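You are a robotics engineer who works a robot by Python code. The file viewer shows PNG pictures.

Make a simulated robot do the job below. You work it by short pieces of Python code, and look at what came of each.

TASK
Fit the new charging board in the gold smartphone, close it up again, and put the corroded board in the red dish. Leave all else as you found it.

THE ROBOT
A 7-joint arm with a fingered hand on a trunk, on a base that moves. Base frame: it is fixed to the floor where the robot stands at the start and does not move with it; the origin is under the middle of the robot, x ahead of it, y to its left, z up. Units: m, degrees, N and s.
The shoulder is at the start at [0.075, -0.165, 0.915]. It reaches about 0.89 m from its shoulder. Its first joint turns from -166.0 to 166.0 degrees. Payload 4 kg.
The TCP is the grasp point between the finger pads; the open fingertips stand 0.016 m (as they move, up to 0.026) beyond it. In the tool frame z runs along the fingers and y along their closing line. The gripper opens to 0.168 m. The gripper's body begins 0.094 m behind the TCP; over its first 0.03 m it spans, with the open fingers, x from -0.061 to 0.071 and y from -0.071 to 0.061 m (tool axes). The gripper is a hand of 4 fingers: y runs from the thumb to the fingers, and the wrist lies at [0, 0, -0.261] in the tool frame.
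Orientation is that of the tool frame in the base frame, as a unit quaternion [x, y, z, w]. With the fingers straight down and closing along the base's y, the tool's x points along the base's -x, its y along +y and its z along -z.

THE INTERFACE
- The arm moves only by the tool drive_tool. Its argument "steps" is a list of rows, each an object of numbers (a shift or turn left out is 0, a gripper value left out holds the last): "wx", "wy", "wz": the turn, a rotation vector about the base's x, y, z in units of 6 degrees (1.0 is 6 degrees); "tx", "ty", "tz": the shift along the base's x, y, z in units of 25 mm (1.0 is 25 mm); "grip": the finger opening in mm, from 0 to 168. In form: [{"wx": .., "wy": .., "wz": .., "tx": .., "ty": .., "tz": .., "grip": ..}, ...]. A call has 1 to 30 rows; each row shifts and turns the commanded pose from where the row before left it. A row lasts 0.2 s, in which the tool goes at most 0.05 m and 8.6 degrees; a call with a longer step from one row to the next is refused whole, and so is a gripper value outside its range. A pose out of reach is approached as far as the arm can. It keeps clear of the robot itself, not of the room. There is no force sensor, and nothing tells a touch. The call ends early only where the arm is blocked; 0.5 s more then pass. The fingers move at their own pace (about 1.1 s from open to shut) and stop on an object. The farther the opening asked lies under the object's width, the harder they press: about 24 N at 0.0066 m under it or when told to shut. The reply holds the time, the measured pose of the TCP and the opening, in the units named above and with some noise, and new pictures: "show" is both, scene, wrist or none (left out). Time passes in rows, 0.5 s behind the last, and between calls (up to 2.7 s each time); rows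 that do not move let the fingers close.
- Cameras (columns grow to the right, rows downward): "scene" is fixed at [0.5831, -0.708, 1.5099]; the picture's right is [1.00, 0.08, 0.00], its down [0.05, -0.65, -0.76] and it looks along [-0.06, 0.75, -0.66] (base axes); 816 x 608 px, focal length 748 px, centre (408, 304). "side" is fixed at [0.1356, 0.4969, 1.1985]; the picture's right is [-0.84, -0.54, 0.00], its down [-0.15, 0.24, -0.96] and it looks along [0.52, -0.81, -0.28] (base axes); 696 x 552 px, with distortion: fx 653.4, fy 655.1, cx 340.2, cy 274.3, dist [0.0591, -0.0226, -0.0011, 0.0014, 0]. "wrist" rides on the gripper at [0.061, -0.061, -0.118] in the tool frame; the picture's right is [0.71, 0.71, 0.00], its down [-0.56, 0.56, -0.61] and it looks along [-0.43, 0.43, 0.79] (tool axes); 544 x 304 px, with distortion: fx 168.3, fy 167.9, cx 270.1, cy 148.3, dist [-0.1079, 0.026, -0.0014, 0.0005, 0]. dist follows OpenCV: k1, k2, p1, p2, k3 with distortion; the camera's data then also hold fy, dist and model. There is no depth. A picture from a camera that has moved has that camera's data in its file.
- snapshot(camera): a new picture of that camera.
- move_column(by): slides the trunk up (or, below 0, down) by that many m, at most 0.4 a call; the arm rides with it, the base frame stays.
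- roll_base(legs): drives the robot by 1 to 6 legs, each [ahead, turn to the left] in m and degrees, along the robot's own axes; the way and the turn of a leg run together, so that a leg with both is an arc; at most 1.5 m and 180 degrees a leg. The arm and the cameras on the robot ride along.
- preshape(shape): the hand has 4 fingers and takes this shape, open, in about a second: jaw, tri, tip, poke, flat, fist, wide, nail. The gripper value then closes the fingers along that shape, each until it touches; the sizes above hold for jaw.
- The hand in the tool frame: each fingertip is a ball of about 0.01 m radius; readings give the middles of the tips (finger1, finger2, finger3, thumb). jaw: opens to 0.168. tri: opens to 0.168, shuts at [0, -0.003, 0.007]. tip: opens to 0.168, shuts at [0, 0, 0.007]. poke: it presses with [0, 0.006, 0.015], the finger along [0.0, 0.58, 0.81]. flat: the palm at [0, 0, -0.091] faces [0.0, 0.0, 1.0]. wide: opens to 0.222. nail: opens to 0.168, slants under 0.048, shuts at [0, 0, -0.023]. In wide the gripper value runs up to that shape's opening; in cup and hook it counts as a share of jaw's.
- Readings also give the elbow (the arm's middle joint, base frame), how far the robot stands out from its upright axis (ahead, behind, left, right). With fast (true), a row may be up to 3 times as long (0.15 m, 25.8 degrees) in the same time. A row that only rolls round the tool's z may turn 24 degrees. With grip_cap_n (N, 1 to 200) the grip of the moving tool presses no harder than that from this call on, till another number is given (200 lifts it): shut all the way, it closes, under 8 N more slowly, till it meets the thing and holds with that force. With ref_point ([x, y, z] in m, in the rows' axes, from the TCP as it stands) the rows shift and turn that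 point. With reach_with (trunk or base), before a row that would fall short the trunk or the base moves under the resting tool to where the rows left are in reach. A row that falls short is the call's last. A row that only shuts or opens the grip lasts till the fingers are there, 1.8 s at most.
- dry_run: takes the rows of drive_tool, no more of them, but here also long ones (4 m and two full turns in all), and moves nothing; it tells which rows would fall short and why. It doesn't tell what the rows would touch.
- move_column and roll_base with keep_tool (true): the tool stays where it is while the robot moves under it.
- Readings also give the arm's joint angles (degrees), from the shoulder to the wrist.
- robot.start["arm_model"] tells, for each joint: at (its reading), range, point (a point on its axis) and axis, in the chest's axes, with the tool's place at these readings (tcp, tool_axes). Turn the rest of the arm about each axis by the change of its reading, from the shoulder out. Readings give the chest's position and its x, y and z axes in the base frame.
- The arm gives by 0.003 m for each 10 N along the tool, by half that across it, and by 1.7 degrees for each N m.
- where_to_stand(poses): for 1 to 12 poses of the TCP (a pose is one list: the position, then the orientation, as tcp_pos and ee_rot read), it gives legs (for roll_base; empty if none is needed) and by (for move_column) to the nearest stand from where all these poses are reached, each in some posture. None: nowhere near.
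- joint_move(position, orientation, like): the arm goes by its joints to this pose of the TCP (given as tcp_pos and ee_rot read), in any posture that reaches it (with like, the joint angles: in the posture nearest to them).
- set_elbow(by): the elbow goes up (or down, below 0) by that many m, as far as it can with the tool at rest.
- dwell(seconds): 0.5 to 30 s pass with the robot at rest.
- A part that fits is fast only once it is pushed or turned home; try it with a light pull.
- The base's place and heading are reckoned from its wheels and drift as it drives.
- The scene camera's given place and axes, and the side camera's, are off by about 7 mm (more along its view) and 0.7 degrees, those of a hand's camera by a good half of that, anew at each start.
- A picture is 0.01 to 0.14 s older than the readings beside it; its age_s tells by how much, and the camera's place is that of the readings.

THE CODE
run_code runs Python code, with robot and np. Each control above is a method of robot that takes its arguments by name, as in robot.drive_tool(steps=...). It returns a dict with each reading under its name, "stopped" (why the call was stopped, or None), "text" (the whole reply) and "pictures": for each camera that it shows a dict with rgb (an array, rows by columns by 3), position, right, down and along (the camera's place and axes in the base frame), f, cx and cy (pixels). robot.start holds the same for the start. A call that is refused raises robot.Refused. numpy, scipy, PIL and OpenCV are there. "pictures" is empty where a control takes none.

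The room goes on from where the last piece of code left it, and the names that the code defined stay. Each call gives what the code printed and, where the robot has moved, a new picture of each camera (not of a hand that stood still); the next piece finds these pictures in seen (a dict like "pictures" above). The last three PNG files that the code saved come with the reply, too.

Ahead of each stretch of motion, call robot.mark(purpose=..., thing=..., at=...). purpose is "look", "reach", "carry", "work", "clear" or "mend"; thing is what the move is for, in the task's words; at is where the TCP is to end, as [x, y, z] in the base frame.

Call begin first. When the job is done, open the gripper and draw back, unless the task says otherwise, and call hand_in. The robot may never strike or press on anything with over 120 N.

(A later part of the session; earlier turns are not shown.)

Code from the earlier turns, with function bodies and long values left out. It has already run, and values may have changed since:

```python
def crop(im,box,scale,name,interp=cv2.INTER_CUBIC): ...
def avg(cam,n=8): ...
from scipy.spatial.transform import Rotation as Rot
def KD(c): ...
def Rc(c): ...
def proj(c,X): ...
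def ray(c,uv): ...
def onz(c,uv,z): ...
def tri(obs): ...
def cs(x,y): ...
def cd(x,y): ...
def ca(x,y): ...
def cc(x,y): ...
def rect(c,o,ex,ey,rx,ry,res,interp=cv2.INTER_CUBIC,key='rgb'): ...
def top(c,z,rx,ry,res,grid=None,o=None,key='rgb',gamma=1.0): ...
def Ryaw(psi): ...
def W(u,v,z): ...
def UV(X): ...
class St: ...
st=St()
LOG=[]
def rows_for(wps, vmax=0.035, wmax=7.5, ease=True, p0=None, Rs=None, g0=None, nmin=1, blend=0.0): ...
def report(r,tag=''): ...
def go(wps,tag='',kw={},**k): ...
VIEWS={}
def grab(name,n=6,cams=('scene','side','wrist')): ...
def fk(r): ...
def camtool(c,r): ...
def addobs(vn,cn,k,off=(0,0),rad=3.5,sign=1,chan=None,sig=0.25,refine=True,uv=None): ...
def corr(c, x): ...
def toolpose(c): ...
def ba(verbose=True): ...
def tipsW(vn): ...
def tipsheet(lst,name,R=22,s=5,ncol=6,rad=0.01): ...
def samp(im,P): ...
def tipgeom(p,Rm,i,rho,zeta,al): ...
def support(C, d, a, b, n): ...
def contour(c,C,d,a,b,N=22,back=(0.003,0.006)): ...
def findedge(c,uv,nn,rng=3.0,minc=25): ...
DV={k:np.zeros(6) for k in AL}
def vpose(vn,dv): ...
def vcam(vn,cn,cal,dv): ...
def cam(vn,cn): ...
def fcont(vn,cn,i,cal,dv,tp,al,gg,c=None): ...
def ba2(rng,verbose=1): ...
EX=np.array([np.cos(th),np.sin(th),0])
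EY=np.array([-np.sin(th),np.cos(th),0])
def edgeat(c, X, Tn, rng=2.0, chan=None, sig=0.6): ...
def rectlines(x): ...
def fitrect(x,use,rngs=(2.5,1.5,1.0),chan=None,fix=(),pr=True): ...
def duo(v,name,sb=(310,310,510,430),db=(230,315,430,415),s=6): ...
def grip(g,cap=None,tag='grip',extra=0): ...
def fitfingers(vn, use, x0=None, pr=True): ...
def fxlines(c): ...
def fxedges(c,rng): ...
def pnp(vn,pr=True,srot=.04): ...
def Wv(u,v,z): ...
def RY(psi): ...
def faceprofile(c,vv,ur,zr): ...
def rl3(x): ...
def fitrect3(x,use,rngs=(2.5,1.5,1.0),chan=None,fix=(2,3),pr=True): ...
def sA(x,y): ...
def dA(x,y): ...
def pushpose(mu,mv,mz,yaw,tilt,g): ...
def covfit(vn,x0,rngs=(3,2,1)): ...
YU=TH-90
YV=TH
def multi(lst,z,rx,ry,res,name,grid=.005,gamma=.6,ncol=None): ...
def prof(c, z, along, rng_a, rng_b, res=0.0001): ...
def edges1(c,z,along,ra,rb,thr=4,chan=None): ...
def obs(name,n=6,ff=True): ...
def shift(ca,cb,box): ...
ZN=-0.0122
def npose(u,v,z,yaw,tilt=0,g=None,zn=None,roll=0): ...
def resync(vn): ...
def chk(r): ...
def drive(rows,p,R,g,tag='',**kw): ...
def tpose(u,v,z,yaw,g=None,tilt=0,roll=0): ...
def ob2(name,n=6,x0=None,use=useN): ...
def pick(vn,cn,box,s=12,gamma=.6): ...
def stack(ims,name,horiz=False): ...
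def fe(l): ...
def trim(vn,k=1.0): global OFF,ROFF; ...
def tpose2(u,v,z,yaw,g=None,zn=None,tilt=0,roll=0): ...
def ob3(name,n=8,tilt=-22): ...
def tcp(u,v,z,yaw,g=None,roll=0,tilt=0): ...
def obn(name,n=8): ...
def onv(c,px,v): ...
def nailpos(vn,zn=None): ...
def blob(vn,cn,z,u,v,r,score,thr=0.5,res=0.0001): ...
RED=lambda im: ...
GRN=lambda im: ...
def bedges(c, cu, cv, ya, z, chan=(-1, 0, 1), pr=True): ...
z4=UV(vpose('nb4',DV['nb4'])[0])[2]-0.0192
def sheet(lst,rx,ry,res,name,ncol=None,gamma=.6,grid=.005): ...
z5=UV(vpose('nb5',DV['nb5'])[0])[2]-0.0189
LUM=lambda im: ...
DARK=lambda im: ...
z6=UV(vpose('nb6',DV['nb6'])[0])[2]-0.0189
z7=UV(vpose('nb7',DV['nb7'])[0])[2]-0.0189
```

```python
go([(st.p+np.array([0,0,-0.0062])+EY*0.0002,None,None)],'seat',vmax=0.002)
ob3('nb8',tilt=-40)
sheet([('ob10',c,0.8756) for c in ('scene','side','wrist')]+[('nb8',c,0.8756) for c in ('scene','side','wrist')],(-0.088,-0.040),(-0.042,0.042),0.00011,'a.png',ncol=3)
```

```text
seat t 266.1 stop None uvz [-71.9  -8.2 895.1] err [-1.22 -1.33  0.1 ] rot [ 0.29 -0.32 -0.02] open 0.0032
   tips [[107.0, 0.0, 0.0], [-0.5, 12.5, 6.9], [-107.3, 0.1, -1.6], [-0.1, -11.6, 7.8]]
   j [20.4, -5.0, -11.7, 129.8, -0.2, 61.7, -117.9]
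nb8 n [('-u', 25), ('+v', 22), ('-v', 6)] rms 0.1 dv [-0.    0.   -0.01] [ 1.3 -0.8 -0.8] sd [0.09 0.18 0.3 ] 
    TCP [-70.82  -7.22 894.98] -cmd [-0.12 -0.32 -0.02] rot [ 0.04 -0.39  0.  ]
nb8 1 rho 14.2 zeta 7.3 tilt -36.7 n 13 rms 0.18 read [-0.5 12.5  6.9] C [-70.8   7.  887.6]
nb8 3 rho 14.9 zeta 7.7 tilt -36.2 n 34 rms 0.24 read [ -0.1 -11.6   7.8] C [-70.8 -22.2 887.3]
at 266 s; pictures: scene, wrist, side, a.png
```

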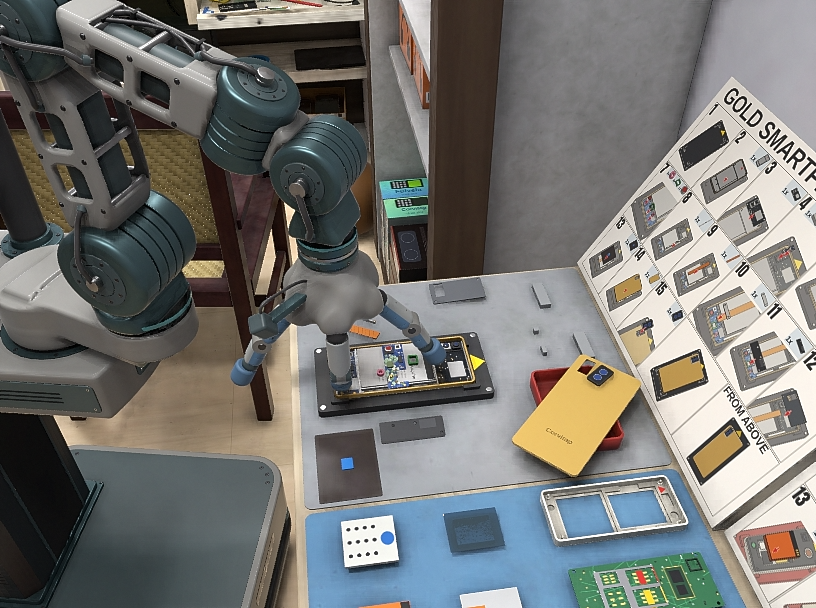

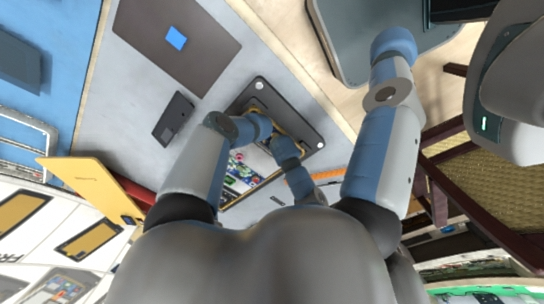

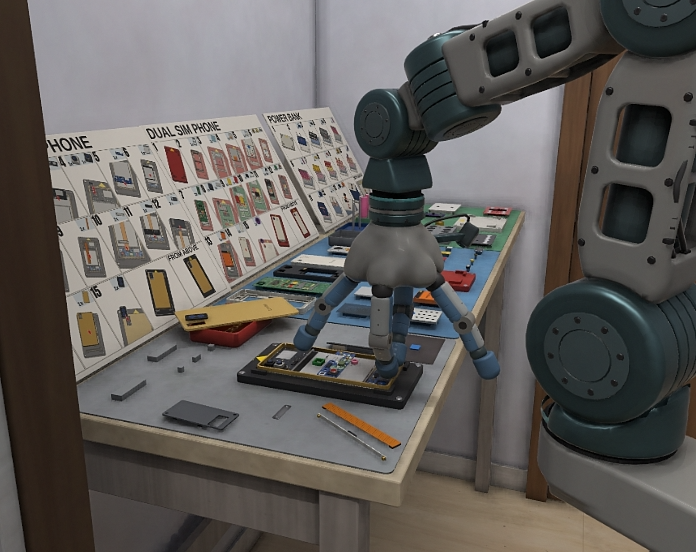

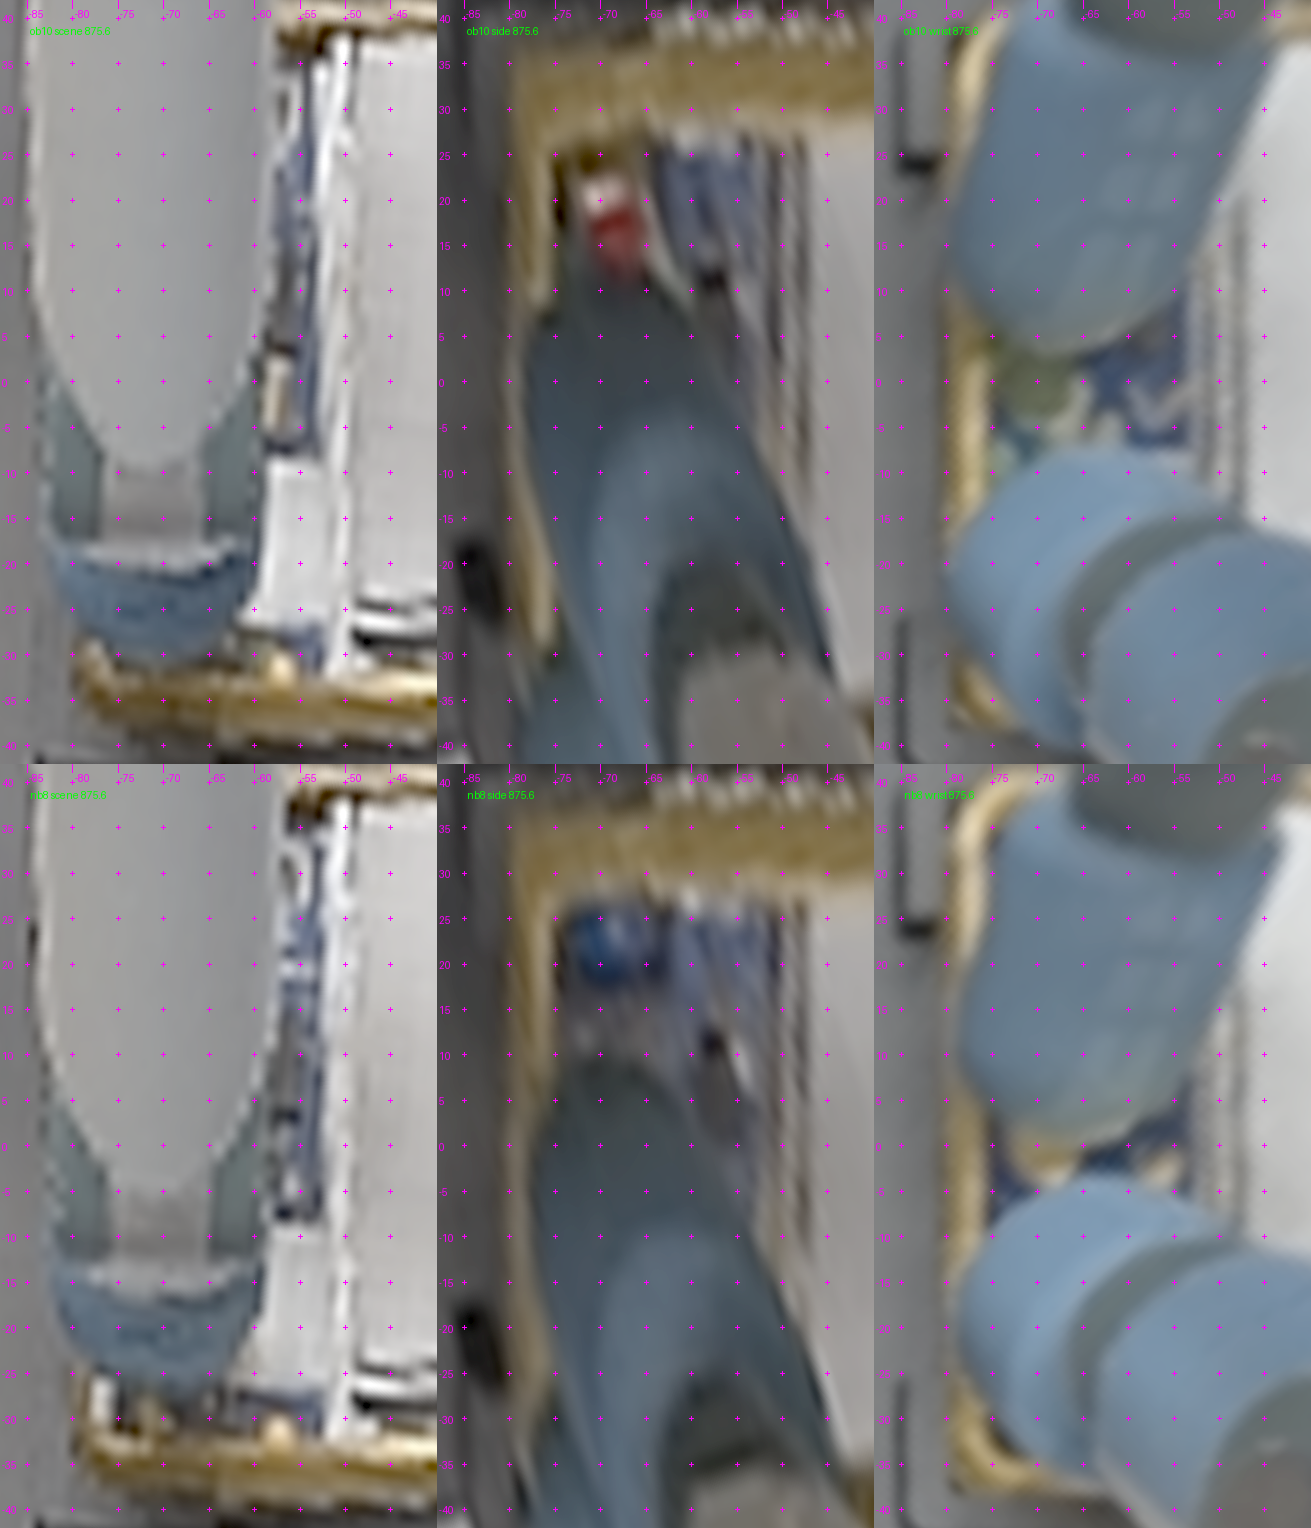

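```python
robot.mark(purpose='work',thing='new charging board',at=list(map(float,W(-0.0708,-0.0072,0.8945))))
go([(st.p+np.array([0,0,-0.0015]),None,None)],'press',nmin=2)
grab('nb9',4); pnp('nb9')
for i,l in enumerate(LOG):
    if 95<=i<=142:
        Rr=(Ryaw(YU).inv()*l[2]).as_euler('xyz',degrees=True)
        print(i,l[0],np.round(UV(l[1])*1000,1),np.round(Rr,1),l[3],l[4]['opening'],np.round(np.array(l[4]['fingertips'])*1000,1)[[1,3,0]].tolist())
for vn in VIEWS:
    if vn[:2] in('gs','pk','mt') or vn in('ob4','ob5','ob6','ob7'):
        if vn in DV: print(vn,nailpos(vn),VIEWS[vn]['r']['t'],VIEWS[vn]['r']['opening'],np.round((Ryaw(YU).inv()*Rot.from_matrix(vpose(vn,DV[vn])[1])).as_euler('xyz',degrees=True),1))
print(ZN)
```

```text
press t 266.6 stop None uvz [-71.9  -8.2 895. ] err [-1.22 -1.33  1.5 ] rot [ 0.19 -0.44 -0.02] open 0.0033
   tips [[107.0, 0.0, 0.0], [-0.5, 12.5, 6.9], [-107.3, 0.1, -1.6], [-0.1, -11.6, 7.8]]
   j [20.4, -5.0, -11.6, 129.8, -0.2, 61.5, -117.9]
nb9 n [('-u', 25), ('+v', 22), ('-v', 6)] rms 0.11 dv [-0.    0.   -0.02] [ 1.3 -0.9 -0.8] sd [0.09 0.19 0.3 ] 
    TCP [-70.8   -7.21 894.86] -cmd [-0.1  -0.31  1.36] rot [ 0.02 -0.47  0.  ]
95 set [-65.7 101.3 881.7] [-0.1  0.4 31.9] 72 0.0829 [[0.0, 51.1, 6.8], [0.1, -49.7, 6.0], [103.4, 0.4, 2.1]]
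96 grip [-65.7 101.3 881.7] [-0.1  0.4 31.9] 89 0.0892 [[0.9, 54.1, 6.2], [0.0, -53.3, 5.3], [124.7, 0.5, -12.7]]
97 tocoax [ -8.  -29.2 904. ] [-0.3  0.2 -0.1] 87 0.0871 [[0.0, 53.6, 6.8], [-0.1, -52.4, 6.9], [124.7, 0.5, -12.7]]
98 down [ -8.3 -29.  896.9] [ 0.1  0.1 -0. ] 87 0.087 [[0.0, 53.6, 6.8], [-0.1, -52.4, 6.9], [124.7, 0.5, -12.7]]
99 grip [ -8.3 -29.  896.9] [ 0.1  0.1 -0. ] 76 0.0797 [[0.3, 49.2, 6.7], [0.0, -49.3, 6.8], [116.9, -0.2, -7.3]]
100 pull [ -8.3 -29.  900.4] [ 0.1  0.1 -0. ] 76 0.0794 [[0.0, 49.4, 6.9], [0.0, -49.3, 6.8], [97.3, -1.0, 5.3]]
101 carry [-63.  128.3 885.6] [ 0.1  0.  32. ] 76 0.08 [[0.0, 49.4, 6.9], [-0.3, -48.9, 5.8], [97.3, -1.0, 5.3]]
102 set [-63.  128.3 882.6] [ 0.1  0.  32. ] 76 0.08 [[0.0, 49.4, 6.9], [-0.3, -48.9, 5.8], [97.3, -1.0, 5.3]]
103 grip [-63.  128.3 882.6] [ 0.1  0.  32. ] 87 0.087 [[-0.2, 53.6, 7.3], [0.1, -53.6, 6.4], [123.0, -0.1, -11.9]]
104 toboard [-71.5  11.8 904.6] [ -0.1   0.1 -90. ] 21.5 0.025 [[0.4, 16.2, 4.4], [0.7, -19.3, 4.9], [123.0, -0.1, -11.9]]
105 down [-71.1  12.  897.4] [  0.1   0.1 -90.1] 21.5 0.0221 [[-0.4, 20.2, 6.1], [0.0, -20.1, 7.0], [123.4, 0.1, -13.3]]
106 grip [-71.1  12.  897.4] [  0.1   0.1 -90.1] 11 0.0183 [[0.3, 17.3, 6.0], [-0.1, -17.3, 5.3], [110.1, -0.4, -1.2]]
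107 lift [-71.1  12.  902.9] [  0.1   0.1 -90.1] 11 0.0137 [[-0.1, 11.3, 3.8], [-0.8, -12.9, 5.2], [118.7, 0.3, -8.6]]
108 up [-71.1  10.5 922.7] [  0.1   0.1 -90.1] 11 0.0115 [[0.7, 14.7, 6.0], [0.5, -14.8, 6.4], [123.8, 0.4, -13.5]]
109 nail [-71.1  10.5 922.7] [  0.1   0.1 -90.1] 168 0.1677 [[0.1, 86.1, 9.6], [0.0, -87.6, 8.7], [123.8, 0.4, -13.5]]
110 toseal [-70.    5.4 878.2] [-0.  -0.2  5.7] 11 0.0119 [[-0.3, 15.0, -24.0], [0.2, -15.3, -22.9], [123.7, 0.0, -12.0]]
111 down [-70.5   5.7 869.7] [-0.3 -0.1  4.8] 11 0.0106 [[-0.3, 15.0, -24.0], [0.2, -15.3, -22.9], [124.4, 0.0, -13.2]]
112 pinch [-70.5   5.7 888.7] [-0.3 -0.1  4.8] 2.2 0.0001 [[-0.2, 7.5, -23.2], [0.4, -7.2, -23.1], [103.0, 0.2, 2.6]]
113 dw [-70.5   5.7 888.7] [-0.3 -0.1  4.8] 2.2 0.0001 [[-0.2, 7.5, -23.2], [0.4, -7.2, -23.1], [102.1, -0.7, 2.8]]
114 open [-62.9   3.9 888.5] [-0.3 -0.   9.8] 16 0.0151 [[0.2, 17.2, -22.2], [0.7, -17.3, -22.7], [124.0, -0.1, -13.1]]
115 down [-65.8   4.9 868.2] [-0.3  0.   2.1] 8.8 0.0084 [[0.2, 13.8, -23.6], [-0.3, -12.0, -24.3], [124.0, 0.4, -11.5]]
116 down [-65.8   4.9 867.1] [-0.3  0.   2.1] 8.8 0.0085 [[0.2, 13.8, -23.6], [-0.3, -12.0, -24.3], [124.0, 0.4, -11.5]]
117 pinch [-65.8   5.1 881.3] [-0.3  0.9  2.1] 0 0.0032 [[0.1, 12.6, -23.0], [-0.2, -11.5, -22.9], [122.3, 0.0, -10.6]]
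118 carry [ 13.6   5.3 873.4] [-0.3  0.   2.1] 0 0.0036 [[0.1, 12.6, -23.0], [-0.2, -11.5, -22.9], [122.3, 0.0, -10.6]]
119 set [ 13.6   5.3 868.8] [-0.3  0.   2.1] 0 0.0033 [[0.1, 12.6, -23.0], [-0.2, -11.5, -22.9], [122.3, 0.0, -10.6]]
120 grip [ 13.6   5.3 868.8] [-0.3  0.   2.1] 9 0.0089 [[-0.2, 13.6, -23.6], [0.6, -13.8, -23.3], [122.5, 0.6, -11.3]]
121 toport [-67.8   0.9 873.5] [ -0.   -7.8 -89.9] 5.5 0.0069 [[0.3, 12.8, -23.5], [-0.6, -12.0, -22.5], [123.4, -0.1, -12.0]]
122 down [-67.7   0.6 866.4] [  0.   -7.3 -90. ] 5.5 0.0069 [[0.3, 12.8, -23.5], [-0.6, -12.0, -22.5], [123.4, -0.1, -12.0]]
123 down [-67.7   0.6 865.3] [  0.   -7.3 -90. ] 5.5 0.0068 [[0.3, 12.8, -23.5], [0.3, -12.3, -23.5], [123.4, -0.1, -12.0]]
124 grip [-67.7   0.6 865.3] [  0.   -7.3 -90. ] 0 0.0005 [[0.0, 9.8, -23.4], [-0.1, -9.9, -22.9], [113.6, -0.5, -4.0]]
125 lift [-67.7   0.6 870.8] [  0.   -7.3 -90. ] 0 0.0 [[0.3, 8.2, -25.3], [0.7, -8.2, -23.6], [112.5, 0.7, -3.3]]
126 topink [-70.9 -18.2 877.5] [ 0.2 -0.   0. ] 12 0.0118 [[0.1, 14.9, -23.0], [-0.7, -14.7, -23.9], [123.5, -0.9, -13.2]]
127 narrow [-71.2 -18.1 873.4] [ 3.9  0.2 -0.3] 4.8 0.006 [[0.1, 11.1, -24.3], [0.1, -13.2, -23.3], [123.3, 0.3, -12.6]]
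128 down [-71.2 -18.1 866.9] [ 3.9  0.2 -0.3] 4.8 0.0039 [[-0.5, 11.8, -23.1], [-0.5, -10.2, -22.6], [125.6, 0.2, -13.0]]
129 pinch [-71.2 -18.1 877.9] [ 3.9  0.2 -0.3] 0 0.0 [[-0.2, 9.0, -23.8], [-0.7, -8.5, -23.7], [120.8, 0.2, -10.6]]
130 reopen [-71.4 -17.9 873.4] [ 3.9  0.2 -0.3] 5.0 0.0046 [[0.7, 11.4, -24.0], [0.0, -11.6, -24.1], [122.2, 0.2, -12.0]]
131 down [-71.4 -17.9 865.5] [ 3.9  0.2 -0.3] 5.0 0.0053 [[0.7, 11.4, -24.0], [0.4, -11.5, -24.4], [123.8, -0.1, -11.7]]
132 pinch [-71.4 -17.9 864.4] [ 3.9  0.2 -0.3] 0 0.0016 [[-0.1, 10.1, -23.5], [-0.5, -9.8, -23.9], [122.6, 0.4, -10.8]]
133 lift [-71.4 -17.9 875.9] [ 3.9  0.2 -0.3] 0 0.0004 [[0.2, 9.5, -23.0], [0.1, -9.7, -22.1], [120.6, -0.2, -10.0]]
134 carry [-26.6 -10.1 874.4] [-0.1  0.2 -0.3] 0 0.0004 [[0.2, 9.5, -23.0], [0.4, -10.4, -24.6], [120.6, -0.2, -10.0]]
135 set [-26.6 -10.1 869.9] [-0.1  0.2 -0.3] 0 0.0004 [[0.2, 9.5, -23.0], [0.4, -10.4, -24.6], [120.6, -0.2, -10.0]]
136 grip [-26.6 -10.1 869.9] [-0.1  0.2 -0.3] 5.5 0.0056 [[0.3, 11.5, -22.6], [0.0, -12.1, -24.3], [124.5, -0.5, -12.1]]
137 tomotor [-70.4  27.  874.4] [ 3.9  0.2 -5.3] 5.5 0.0056 [[0.3, 11.5, -22.6], [0.0, -12.1, -24.3], [124.4, -0.1, -13.3]]
138 down [-70.2  27.7 865.5] [ 3.7  0.4 -5.1] 5.5 0.0059 [[0.3, 11.5, -22.6], [0.0, -12.1, -24.3], [124.4, -0.1, -13.3]]
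139 pinch [-69.6  27.2 865.3] [ 0.7  0.4 -5.1] 0 0.0001 [[0.1, 9.1, -23.1], [0.4, -6.0, -24.3], [121.4, -0.3, -9.6]]
140 lift [-69.6  27.2 876.8] [ 0.7  0.4 -5.1] 0 0.0001 [[0.5, 8.0, -23.0], [-0.2, -8.3, -22.2], [121.4, -0.3, -9.6]]
141 up [-70.5   8.5 923.4] [ -0.5   0.1 -45.1] 0 0.0001 [[0.5, 8.0, -23.0], [-0.2, -8.3, -22.2], [121.4, -0.3, -9.6]]
142 tip [-70.5   8.5 923.4] [ -0.5   0.1 -45.1] 168 0.1638 [[0.3, 86.1, 9.6], [-0.9, -89.3, 8.0], [124.3, -0.1, -13.4]]
gs0 [-70.29  10.24 933.78] 183.9 0.1677 [ -0.2   0.1 -89.8]
gs1 [-69.68   5.04 888.57] 187.4 0.0119 [ 0.3 -0.2  5.9]
gs2 [-69.53   5.47 880.53] 188.7 0.0106 [-0.  -0.1  4.7]
gs3 [-70.26   5.5  899.26] 191.3 0.0001 [-0.1 -0.2  4.7]
gs4 [-70.17   5.4  899.21] 192.3 0.0001 [-0.1 -0.2  4.7]
gs5 [-62.55   3.63 899.14] 193.4 0.0151 [ 0.  -0.1  9.7]
gs6 [-65.1    4.38 879.56] 195.3 0.0084 [-0.1 -0.1  2.2]
gs7 [-65.11   4.55 877.59] 196.3 0.0085 [-0.1 -0.2  2.3]
gs8 [-65.86   4.72 891.95] 198.1 0.0032 [-0.1  0.6  2.1]
gs9 [ 13.24   5.36 884.44] 199.9 0.0036 [-0.3  0.1  2.2]
ob4 [-68.98   1.48 883.91] 205.4 0.0069 [ -0.   -8.  -89.9]
ob5 [-69.26   0.87 877.85] 206.6 0.0069 [ -0.2  -7.4 -89.8]
ob6 [-69.36   0.88 877.03] 207.5 0.0068 [ -0.   -7.5 -89.7]
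ob7 [-69.31   0.39 881.77] 210.5 0.0 [ -0.1  -7.4 -89.8]
pk0 [-70.13 -18.1  888.11] 213.9 0.0118 [ 0.3 -0.2  0.3]
pk1 [-69.36 -18.22 877.82] 216.6 0.0039 [ 4.  -0.1 -0.1]
pk2 [-69.59 -18.89 888.35] 218.7 0.0 [ 3.8 -0.1 -0.1]
pk3 [-70.19 -18.59 876.74] 221.2 0.0053 [ 3.9 -0.  -0.1]
pk4 [-70.56 -18.55 876.25] 222.1 0.0016 [ 3.9 -0.  -0.1]
pk5 [-70.06 -18.19 886.25] 224.0 0.0004 [ 3.8 -0.1 -0.1]
pk6 [-26.15 -10.26 885.25] 225.5 0.0004 [-0.  -0.  -0.2]
mt0 [-69.04  26.34 885.24] 229.8 0.0056 [ 4.2 -0.2 -5.2]
mt1 [-68.99  27.66 877.02] 231.4 0.0059 [ 3.6  0.2 -5.2]
mt2 [-69.06  26.49 876.64] 233.3 0.0001 [ 0.8  0.3 -5.1]
mt2b [-69.06  26.49 876.64] 233.3 0.0001 [ 0.8  0.3 -5.1]
mt3 [-69.    26.81 888.76] 235.4 0.0001 [ 0.9  0.4 -5.1]
-0.0122
at 267 s; pictures: scene, wrist, side
```

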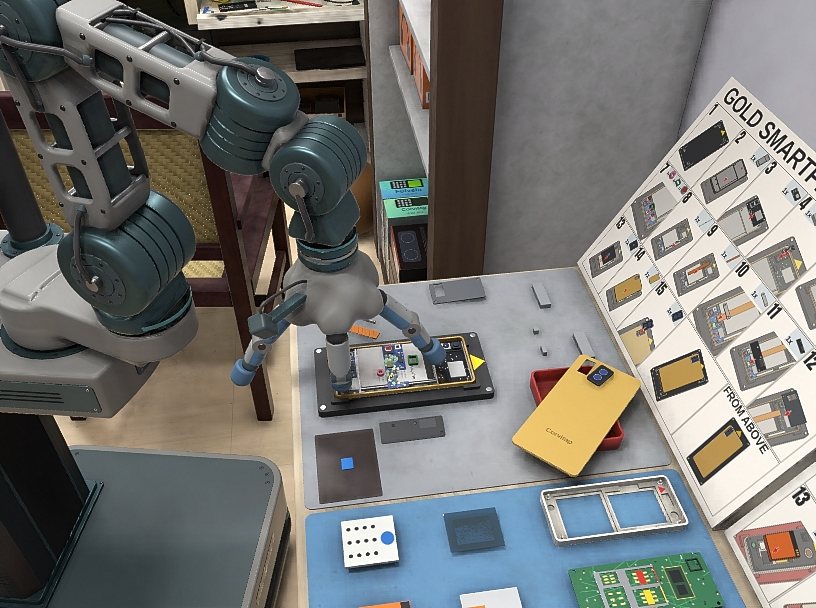

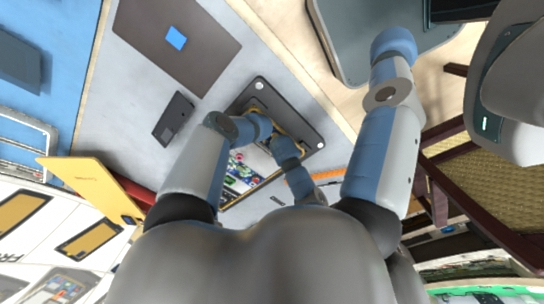

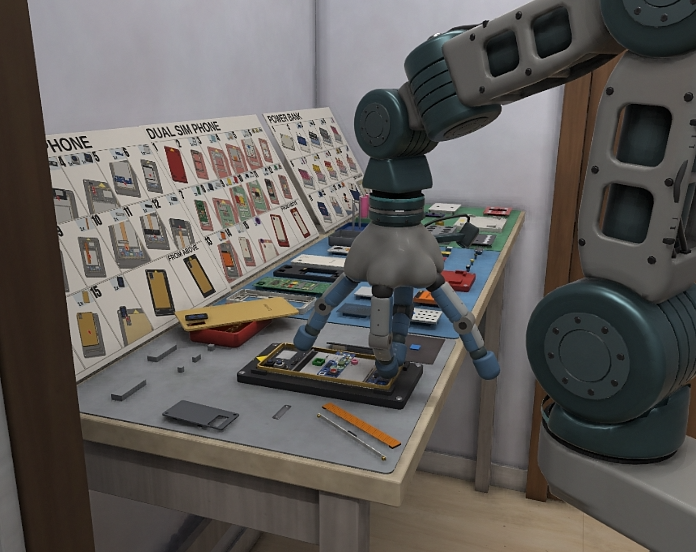

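```python
robot.mark(purpose='clear',thing='new charging board',at=list(map(float,W(-0.066,0.002,0.922))))
go([(st.p+np.array([0,0,0.003]),None,None)],'unload')
grip(10,4,'open')
go([(st.p+np.array([0,0,0.010]),None,None),tcp(-0.066,0.002,0.922,YV-20)],'up',vmax=0.015)
r=robot.preshape(shape='nail'); st.g=168; report(r,'nail')
grab('nb10',12); pnp('nb10')
sheet([('nb10',c,0.8756) for c in ('scene','side','wrist')],(-0.088,-0.040),(-0.042,0.042),0.0001,'a.png',ncol=3)
sheet([('nb10',c,0.883) for c in ('scene','side','wrist')],(-0.035,0.025),(-0.02,0.042),0.00012,'b.png',ncol=3)
```

```text
unload t 267.0 stop None uvz [-71.9  -8.3 895.1] err [-1.24 -1.43 -1.4 ] rot [ 0.29 -0.32 -0.02] open 0.0033
   tips [[107.0, 0.0, 0.0], [-0.5, 12.5, 6.9], [-107.3, 0.1, -1.6], [-0.1, -11.6, 7.8]]
   j [20.4, -5.1, -11.7, 129.8, -0.2, 61.7, -117.9]
open t 267.9 stop None uvz [-71.9  -8.2 894.9] err [-1.22 -1.33 -1.6 ] rot [ 0.18 -0.33 -0.02] open 0.0099
   tips [[123.3, 0.2, -12.1], [-0.5, 15.3, 7.0], [-123.0, 0.6, -11.8], [0.2, -15.5, 6.8]]
   j [20.4, -5.1, -11.7, 129.8, -0.1, 61.7, -117.9]
up t 269.6 stop None uvz [-65.3   1.6 921.3] err [ 0.83 -0.65 -2.4 ] rot [-0.2  -0.19 -0.33] open 0.01
   tips [[123.3, 0.2, -12.1], [-0.5, 15.3, 7.0], [-123.4, -0.3, -12.7], [0.2, -15.5, 6.8]]
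   j [15.9, -0.6, -13.7, 126.1, 0.7, 67.5, -98.5]
nail t 270.5 stop None uvz [-65.3   1.9 921.6] err [ 0.77 -0.44 -2.1 ] rot [-0.2  -0.19 -0.22] open 0.166
   tips [[123.3, 0.2, -12.1], [-0.2, 90.7, 6.2], [-123.4, -0.3, -12.7], [0.1, -92.3, 7.2]]
nb10 n [('+u', 11), ('-u', 25), ('+v', 25), ('-v', 20)] rms 0.1 dv [0. 0. 0.] [ 0.8  0.5 -0.8] sd [0.1  0.11 0.22] 
    TCP [-66.29   2.47 921.4 ] -cmd [-0.19  0.17 -2.3 ] rot [-0.16 -0.2  -0.2 ]
at 270 s; pictures: scene, wrist, side, a.png, b.png
```

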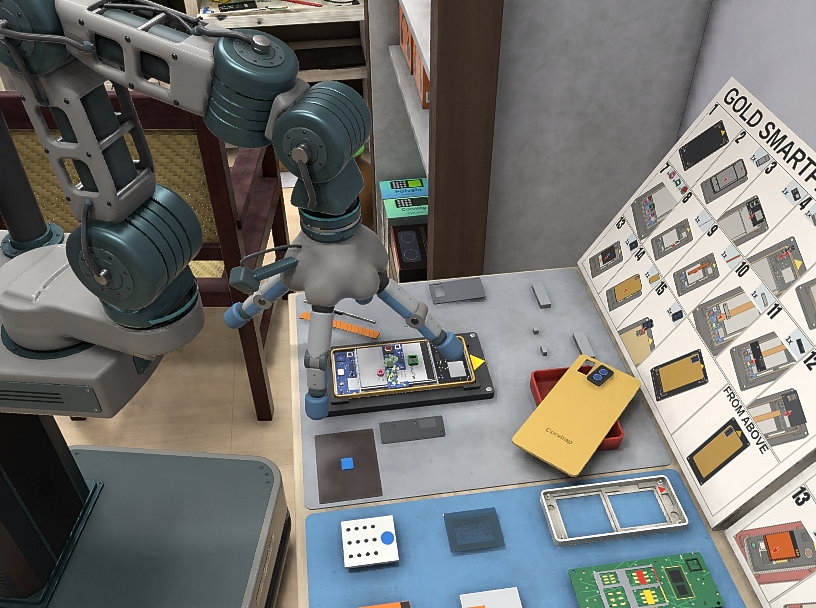

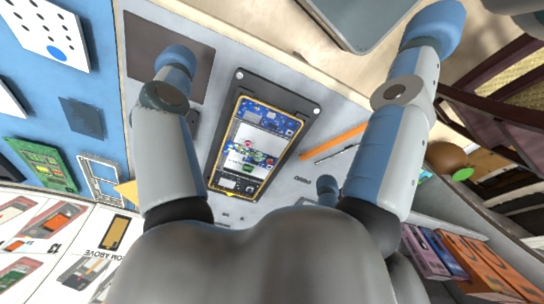

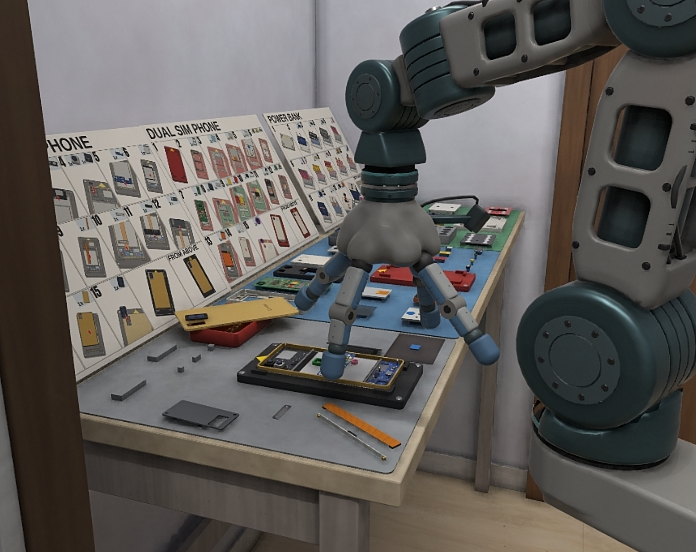

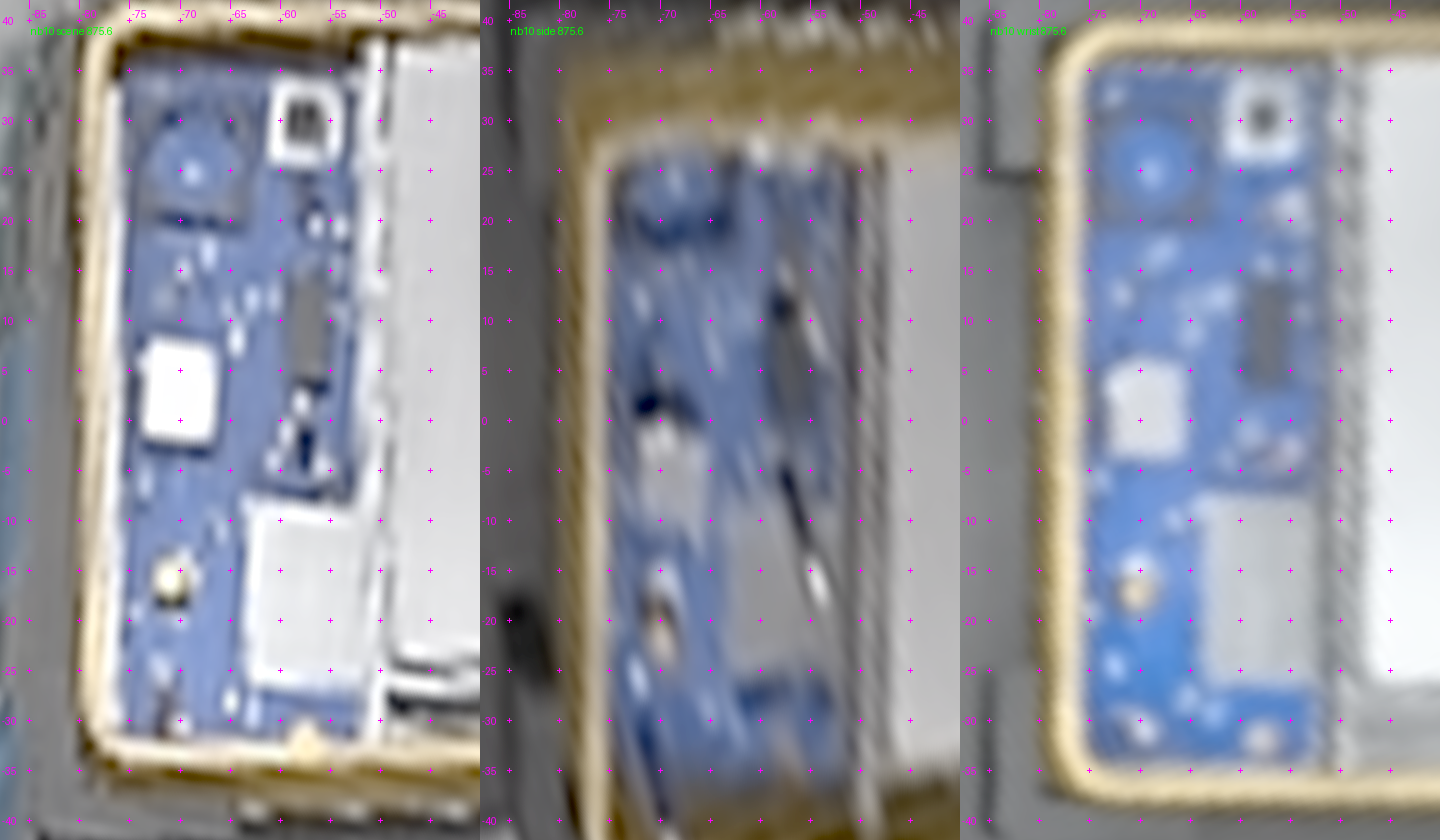

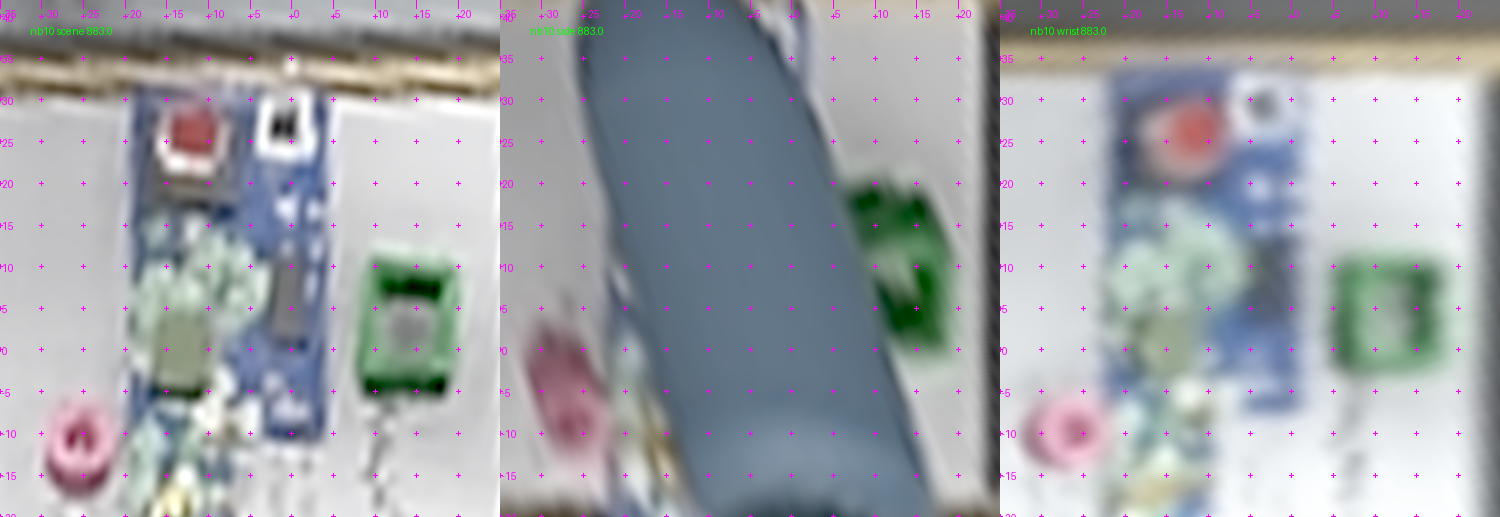

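```python
for z in (0.8830,0.8833,0.8836):
    print(z,[blob(vn,cn,z,-0.0118,0.0255,0.006,RED) for vn,cn in [('nb10','scene'),('nb10','wrist'),('nb0','side')]])
for z in (0.8756,):
    print(z,[blob(vn,cn,z,-0.0689,0.025,0.0025,LUM) for vn,cn in [('nb10','scene'),('nb10','wrist')]])
for z in (0.8780,0.8785):
    print(z,[blob(vn,cn,z,-0.071,-0.0177,0.0025,lambda im:np.clip(im[...,0]-im[...,2]+40,0,None)) for vn,cn in [('nb10','scene'),('nb10','wrist'),('nb10','side')]])
    print(z,[blob(vn,cn,z,-0.0702,0.0005,0.007,lambda im:im[...,0]-np.median(im[...,0])+0.) for vn,cn in [('nb10','scene'),('nb10','wrist')]])
MOT2=(-0.0118,0.0255)
robot.mark(purpose='reach',thing='vibration motor on the corroded board',at=list(map(float,W(MOT2[0],MOT2[1],0.869))))
OFF=EX*(-0.0003)+EY*0.0003+np.array([0,0,0.0017]); ROFF=Rot.identity()
rows,p,R,g=rows_for([tcp(-0.030,0.018,0.915,YU+15),npose(MOT2[0],MOT2[1],0.905,YU),npose(MOT2[0],MOT2[1],0.8875,YU)],vmax=0.012)
for i,rw in enumerate(rows): rw['grip']=float(max(6,168-(i+1)*24))
print(len(rows))
drive(rows,p,R,6,'to motor',grip_cap_n=6)
obn('m0'); print(nailpos('m0'))
sheet([('m0',c,0.8833) for c in ('scene','side','wrist')],(-0.04,0.016),(0.0,0.05),0.00011,'a.png',ncol=3)
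```

```text
0.883 [(array([-11.77,  26.  ]), np.float64(5.8)), (array([-11.94,  25.96]), np.float64(6.3)), (array([-12.01,  25.08]), np.float64(6.9))]
0.8833 [(array([-11.8,  25.7]), np.float64(5.8)), (array([-12.19,  25.85]), np.float64(6.3)), (array([-12.24,  25.7 ]), np.float64(6.9))]
0.8836 [(array([-11.83,  25.4 ]), np.float64(5.8)), (array([-12.44,  25.74]), np.float64(6.3)), (array([-12.46,  26.31]), np.float64(6.9))]
0.8756 [(array([-68.78,  24.72]), np.float64(1.9)), (array([-68.85,  24.79]), np.float64(2.9))]
0.878 [(array([-70.68, -18.36]), np.float64(3.7)), (array([-71.47, -17.28]), np.float64(2.7)), (array([-71.17, -16.7 ]), np.float64(3.5))]
0.878 [(array([-71.29,   0.63]), np.float64(9.7)), (array([-70.63,   0.6 ]), np.float64(8.4))]
0.8785 [(array([-70.67, -18.64]), np.float64(3.6)), (array([-71.7 , -17.33]), np.float64(2.7)), (array([-71.34, -16.25]), np.float64(2.9))]
0.8785 [(array([-71.29,   0.23]), np.float64(9.7)), (array([-70.74,   0.52]), np.float64(8.3))]
14
to motor t 273.8 stop None uvz [-11.5  25.3 875.8] err [ 0.57 -0.55 -1.2 ] rot [-0.34  0.13 -0.26] open 0.0067
   tips [[124.7, -0.1, -13.1], [-0.5, 12.1, -23.2], [-122.7, 0.6, -13.2], [-0.7, -11.6, -23.2]]
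   j [0.5, 14.4, -0.9, 122.9, 0.6, 58.0, -27.9]
m0 n [('+u', 5), ('-u', 18), ('+v', 24)] rms 0.23 dv [0. 0. 0.] [-0.3 -0.5 -0.9] sd [0.09 0.11 0.23] 
    TCP [-12.07  25.95 875.43] -cmd [ 0.03  0.15 -1.57] rot [-0.44  0.06 -0.15]
m0 1 rho 14.8 zeta -20.4 tilt -74.9 n 12 rms 0.20 read [ -0.5  12.1 -23.2] C [  2.7  26.1 895.8]
m0 3 rho 14.6 zeta -20.3 tilt -66.7 n 57 rms 0.32 read [ -0.7 -11.6 -23.2] C [-26.6  26.1 895.8]
[-12.04  26.04 887.63]
at 274 s; pictures: scene, wrist, side, a.png
```

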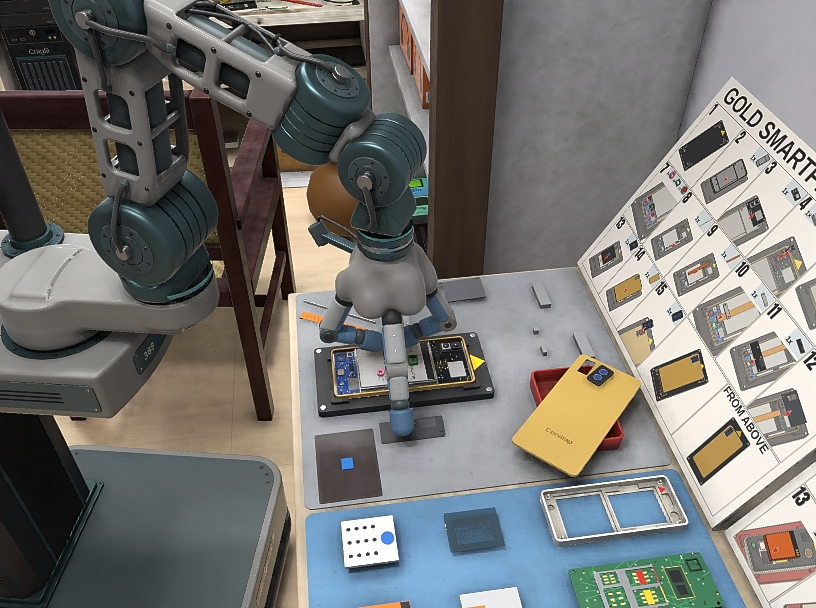

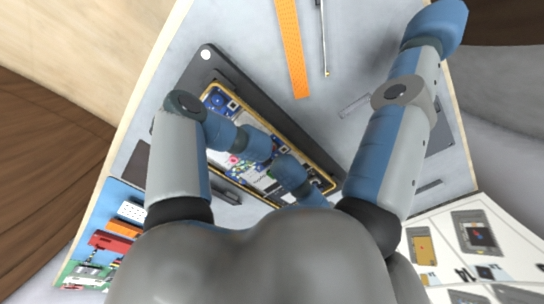

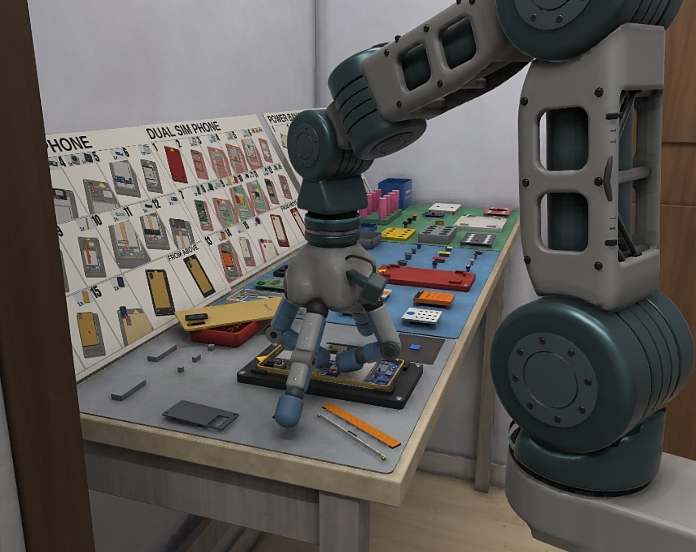

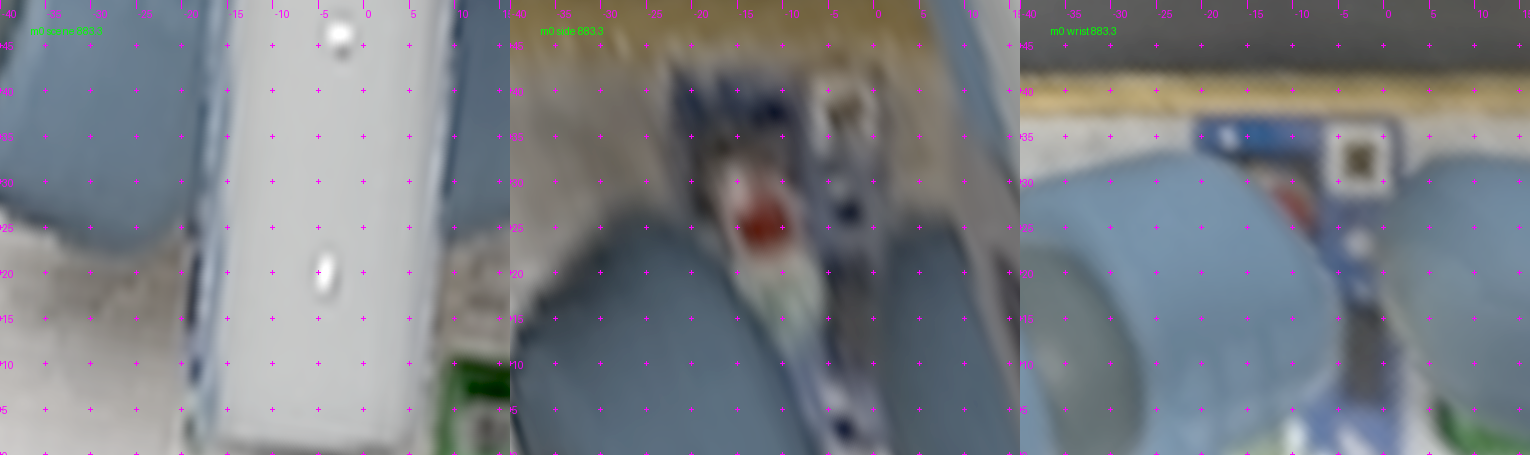

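```python
trim('m0'); MOT2=(-0.0120,0.02575)
go([npose(MOT2[0],MOT2[1],0.8808,YU)],'down',vmax=0.003)
obn('m1'); print(nailpos('m1'))
sheet([('m1',c,0.8833) for c in ('scene','side','wrist')],(-0.04,0.016),(0.0,0.05),0.00011,'a.png',ncol=3)
```

```text
OFF [-0.03 -0.15  1.57] [ 0.44 -0.06  0.15]
down t 274.9 stop None uvz [-11.1  24.6 869.3] err [ 0.97 -0.97 -0.87] rot [-0.3   0.24 -0.41] open 0.0067
   tips [[124.7, -0.1, -13.1], [-0.6, 11.8, -22.7], [-124.2, -0.3, -11.4], [0.1, -12.3, -23.8]]
   j [0.8, 14.6, 0.0, 123.4, -0.3, 56.8, -27.7]
m1 n [('+u', 2), ('-u', 18), ('+v', 22)] rms 0.19 dv [-0.  0. -0.] [-2.  -1.4  0.1] sd [0.09 0.13 0.33] 
    TCP [-11.98  25.78 868.84] -cmd [ 0.05  0.18 -1.33] rot [-0.23  0.3  -0.27]
m1 1 rho 13.4 zeta -21.1 tilt -75.5 n 13 rms 0.33 read [ -0.6  11.8 -22.7] C [  1.5  25.7 889.9]
m1 3 rho 14.7 zeta -20.9 tilt -69.7 n 61 rms 0.31 read [  0.1 -12.3 -23.8] C [-26.6  25.7 889.7]
[-11.94  25.72 881.04]
at 275 s; pictures: scene, wrist, side, a.png
```

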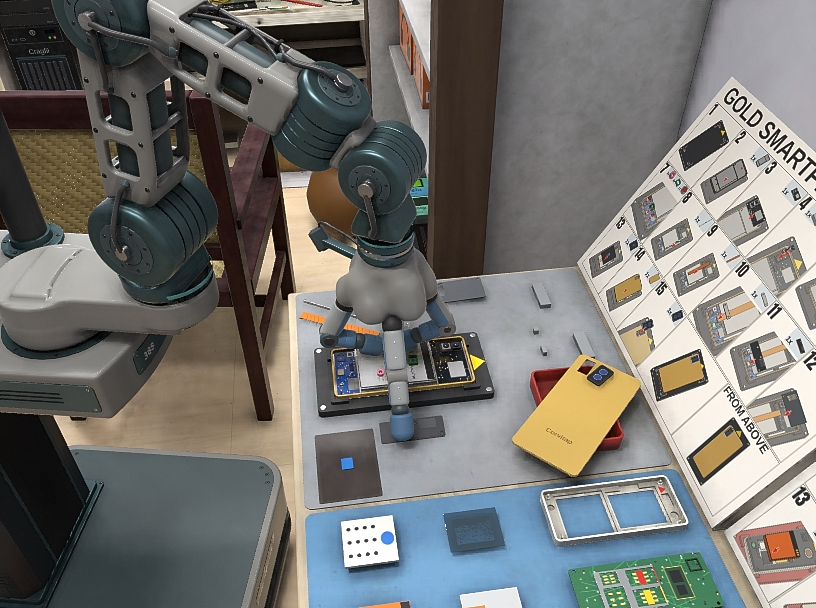

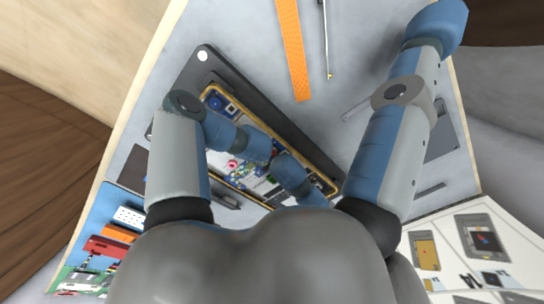

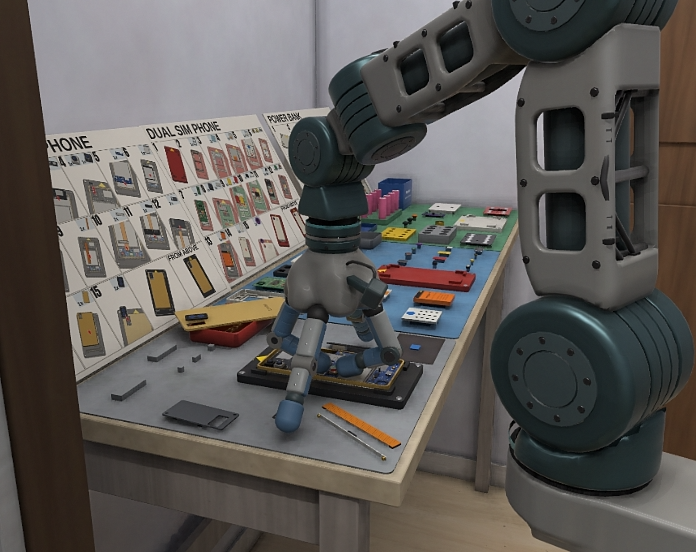

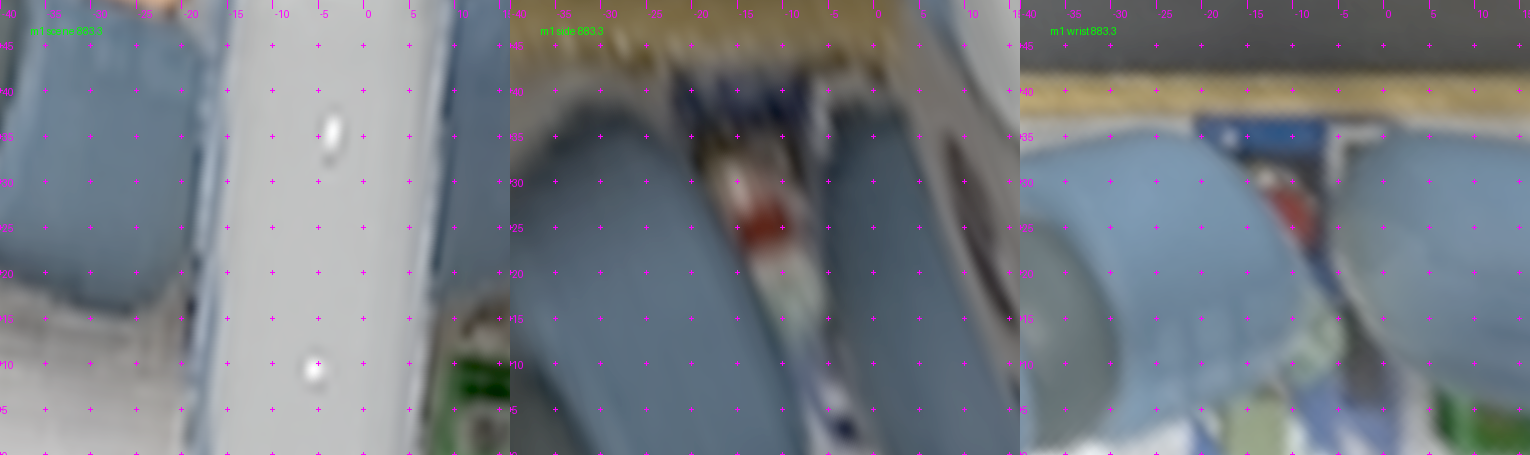

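```python
grip(0,1.4,'pinch',extra=2)
obn('m2',4); print(nailpos('m2'))
robot.mark(purpose='carry',thing='vibration motor',at=list(map(float,W(-0.0689,0.0249,0.866))))
go([(st.p+np.array([0,0,0.007]),None,None)],'lift',vmax=0.004)
obn('m3'); print(nailpos('m3'))
dz=(nailpos('m3')[2]-nailpos('m2')[2])/1000
sheet([('m2',c,0.8833) for c in ('side','wrist')]+[('m3',c,0.8833+dz) for c in ('side','wrist')],(-0.034,0.010),(0.005,0.05),0.00011,'a.png',ncol=4)
```

```text
pinch t 276.2 stop None uvz [-11.1  24.5 869.5] err [ 0.95 -1.06 -0.67] rot [-0.3   0.24 -0.41] open 0.0013
   tips [[121.3, 0.1, -9.8], [-0.4, 9.9, -23.4], [-121.7, 0.5, -10.4], [0.0, -9.5, -23.6]]
   j [0.8, 14.6, 0.0, 123.4, -0.3, 56.8, -27.7]
m2 n [('+u', 1), ('-u', 25), ('+v', 22)] rms 0.09 dv [-0.  0. -0.] [-2.  -1.4  0.1] sd [0.1  0.19 0.52] 
    TCP [-11.97  25.58 869.  ] -cmd [ 0.06 -0.02 -1.17] rot [-0.24  0.26 -0.29]
m2 1 rho 2.9 zeta -19.9 tilt -84.3 n 7 rms 0.12 read [ -0.4   9.9 -23.4] C [ -9.   25.5 888.9]
m2 3 rho 12.4 zeta -21.0 tilt -72.4 n 45 rms 0.28 read [  0.   -9.5 -23.6] C [-24.4  25.5 890. ]
[-11.94  25.53 881.2 ]
lift t 277.2 stop None uvz [-11.4  25.3 876.3] err [ 0.62 -0.27 -0.87] rot [-0.3   0.24 -0.41] open 0.0013
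   tips [[121.3, 0.1, -9.8], [-0.4, 9.9, -23.4], [-121.7, 0.1, -10.6], [0.0, -9.5, -23.6]]
   j [0.8, 14.5, -0.7, 122.7, -0.3, 58.1, -27.7]
m3 n [('+u', 6), ('-u', 25), ('+v', 22), ('-v', 2)] rms 0.09 dv [ 0.    0.   -0.01] [-1.  -1.7 -0.3] sd [0.07 0.11 0.21] 
    TCP [-11.84  25.56 875.29] -cmd [ 0.19 -0.04 -1.87] rot [-0.26  0.2  -0.25]
m3 1 rho 11.3 zeta -20.1 tilt -68.6 n 10 rms 0.38 read [ -0.4   9.9 -23.4] C [ -0.5  25.5 895.4]
m3 3 rho 12.6 zeta -21.1 tilt -69.2 n 39 rms 0.36 read [  0.   -9.5 -23.6] C [-24.4  25.5 896.4]
[-11.82  25.52 887.49]
at 277 s; pictures: scene, wrist, side, a.png
```

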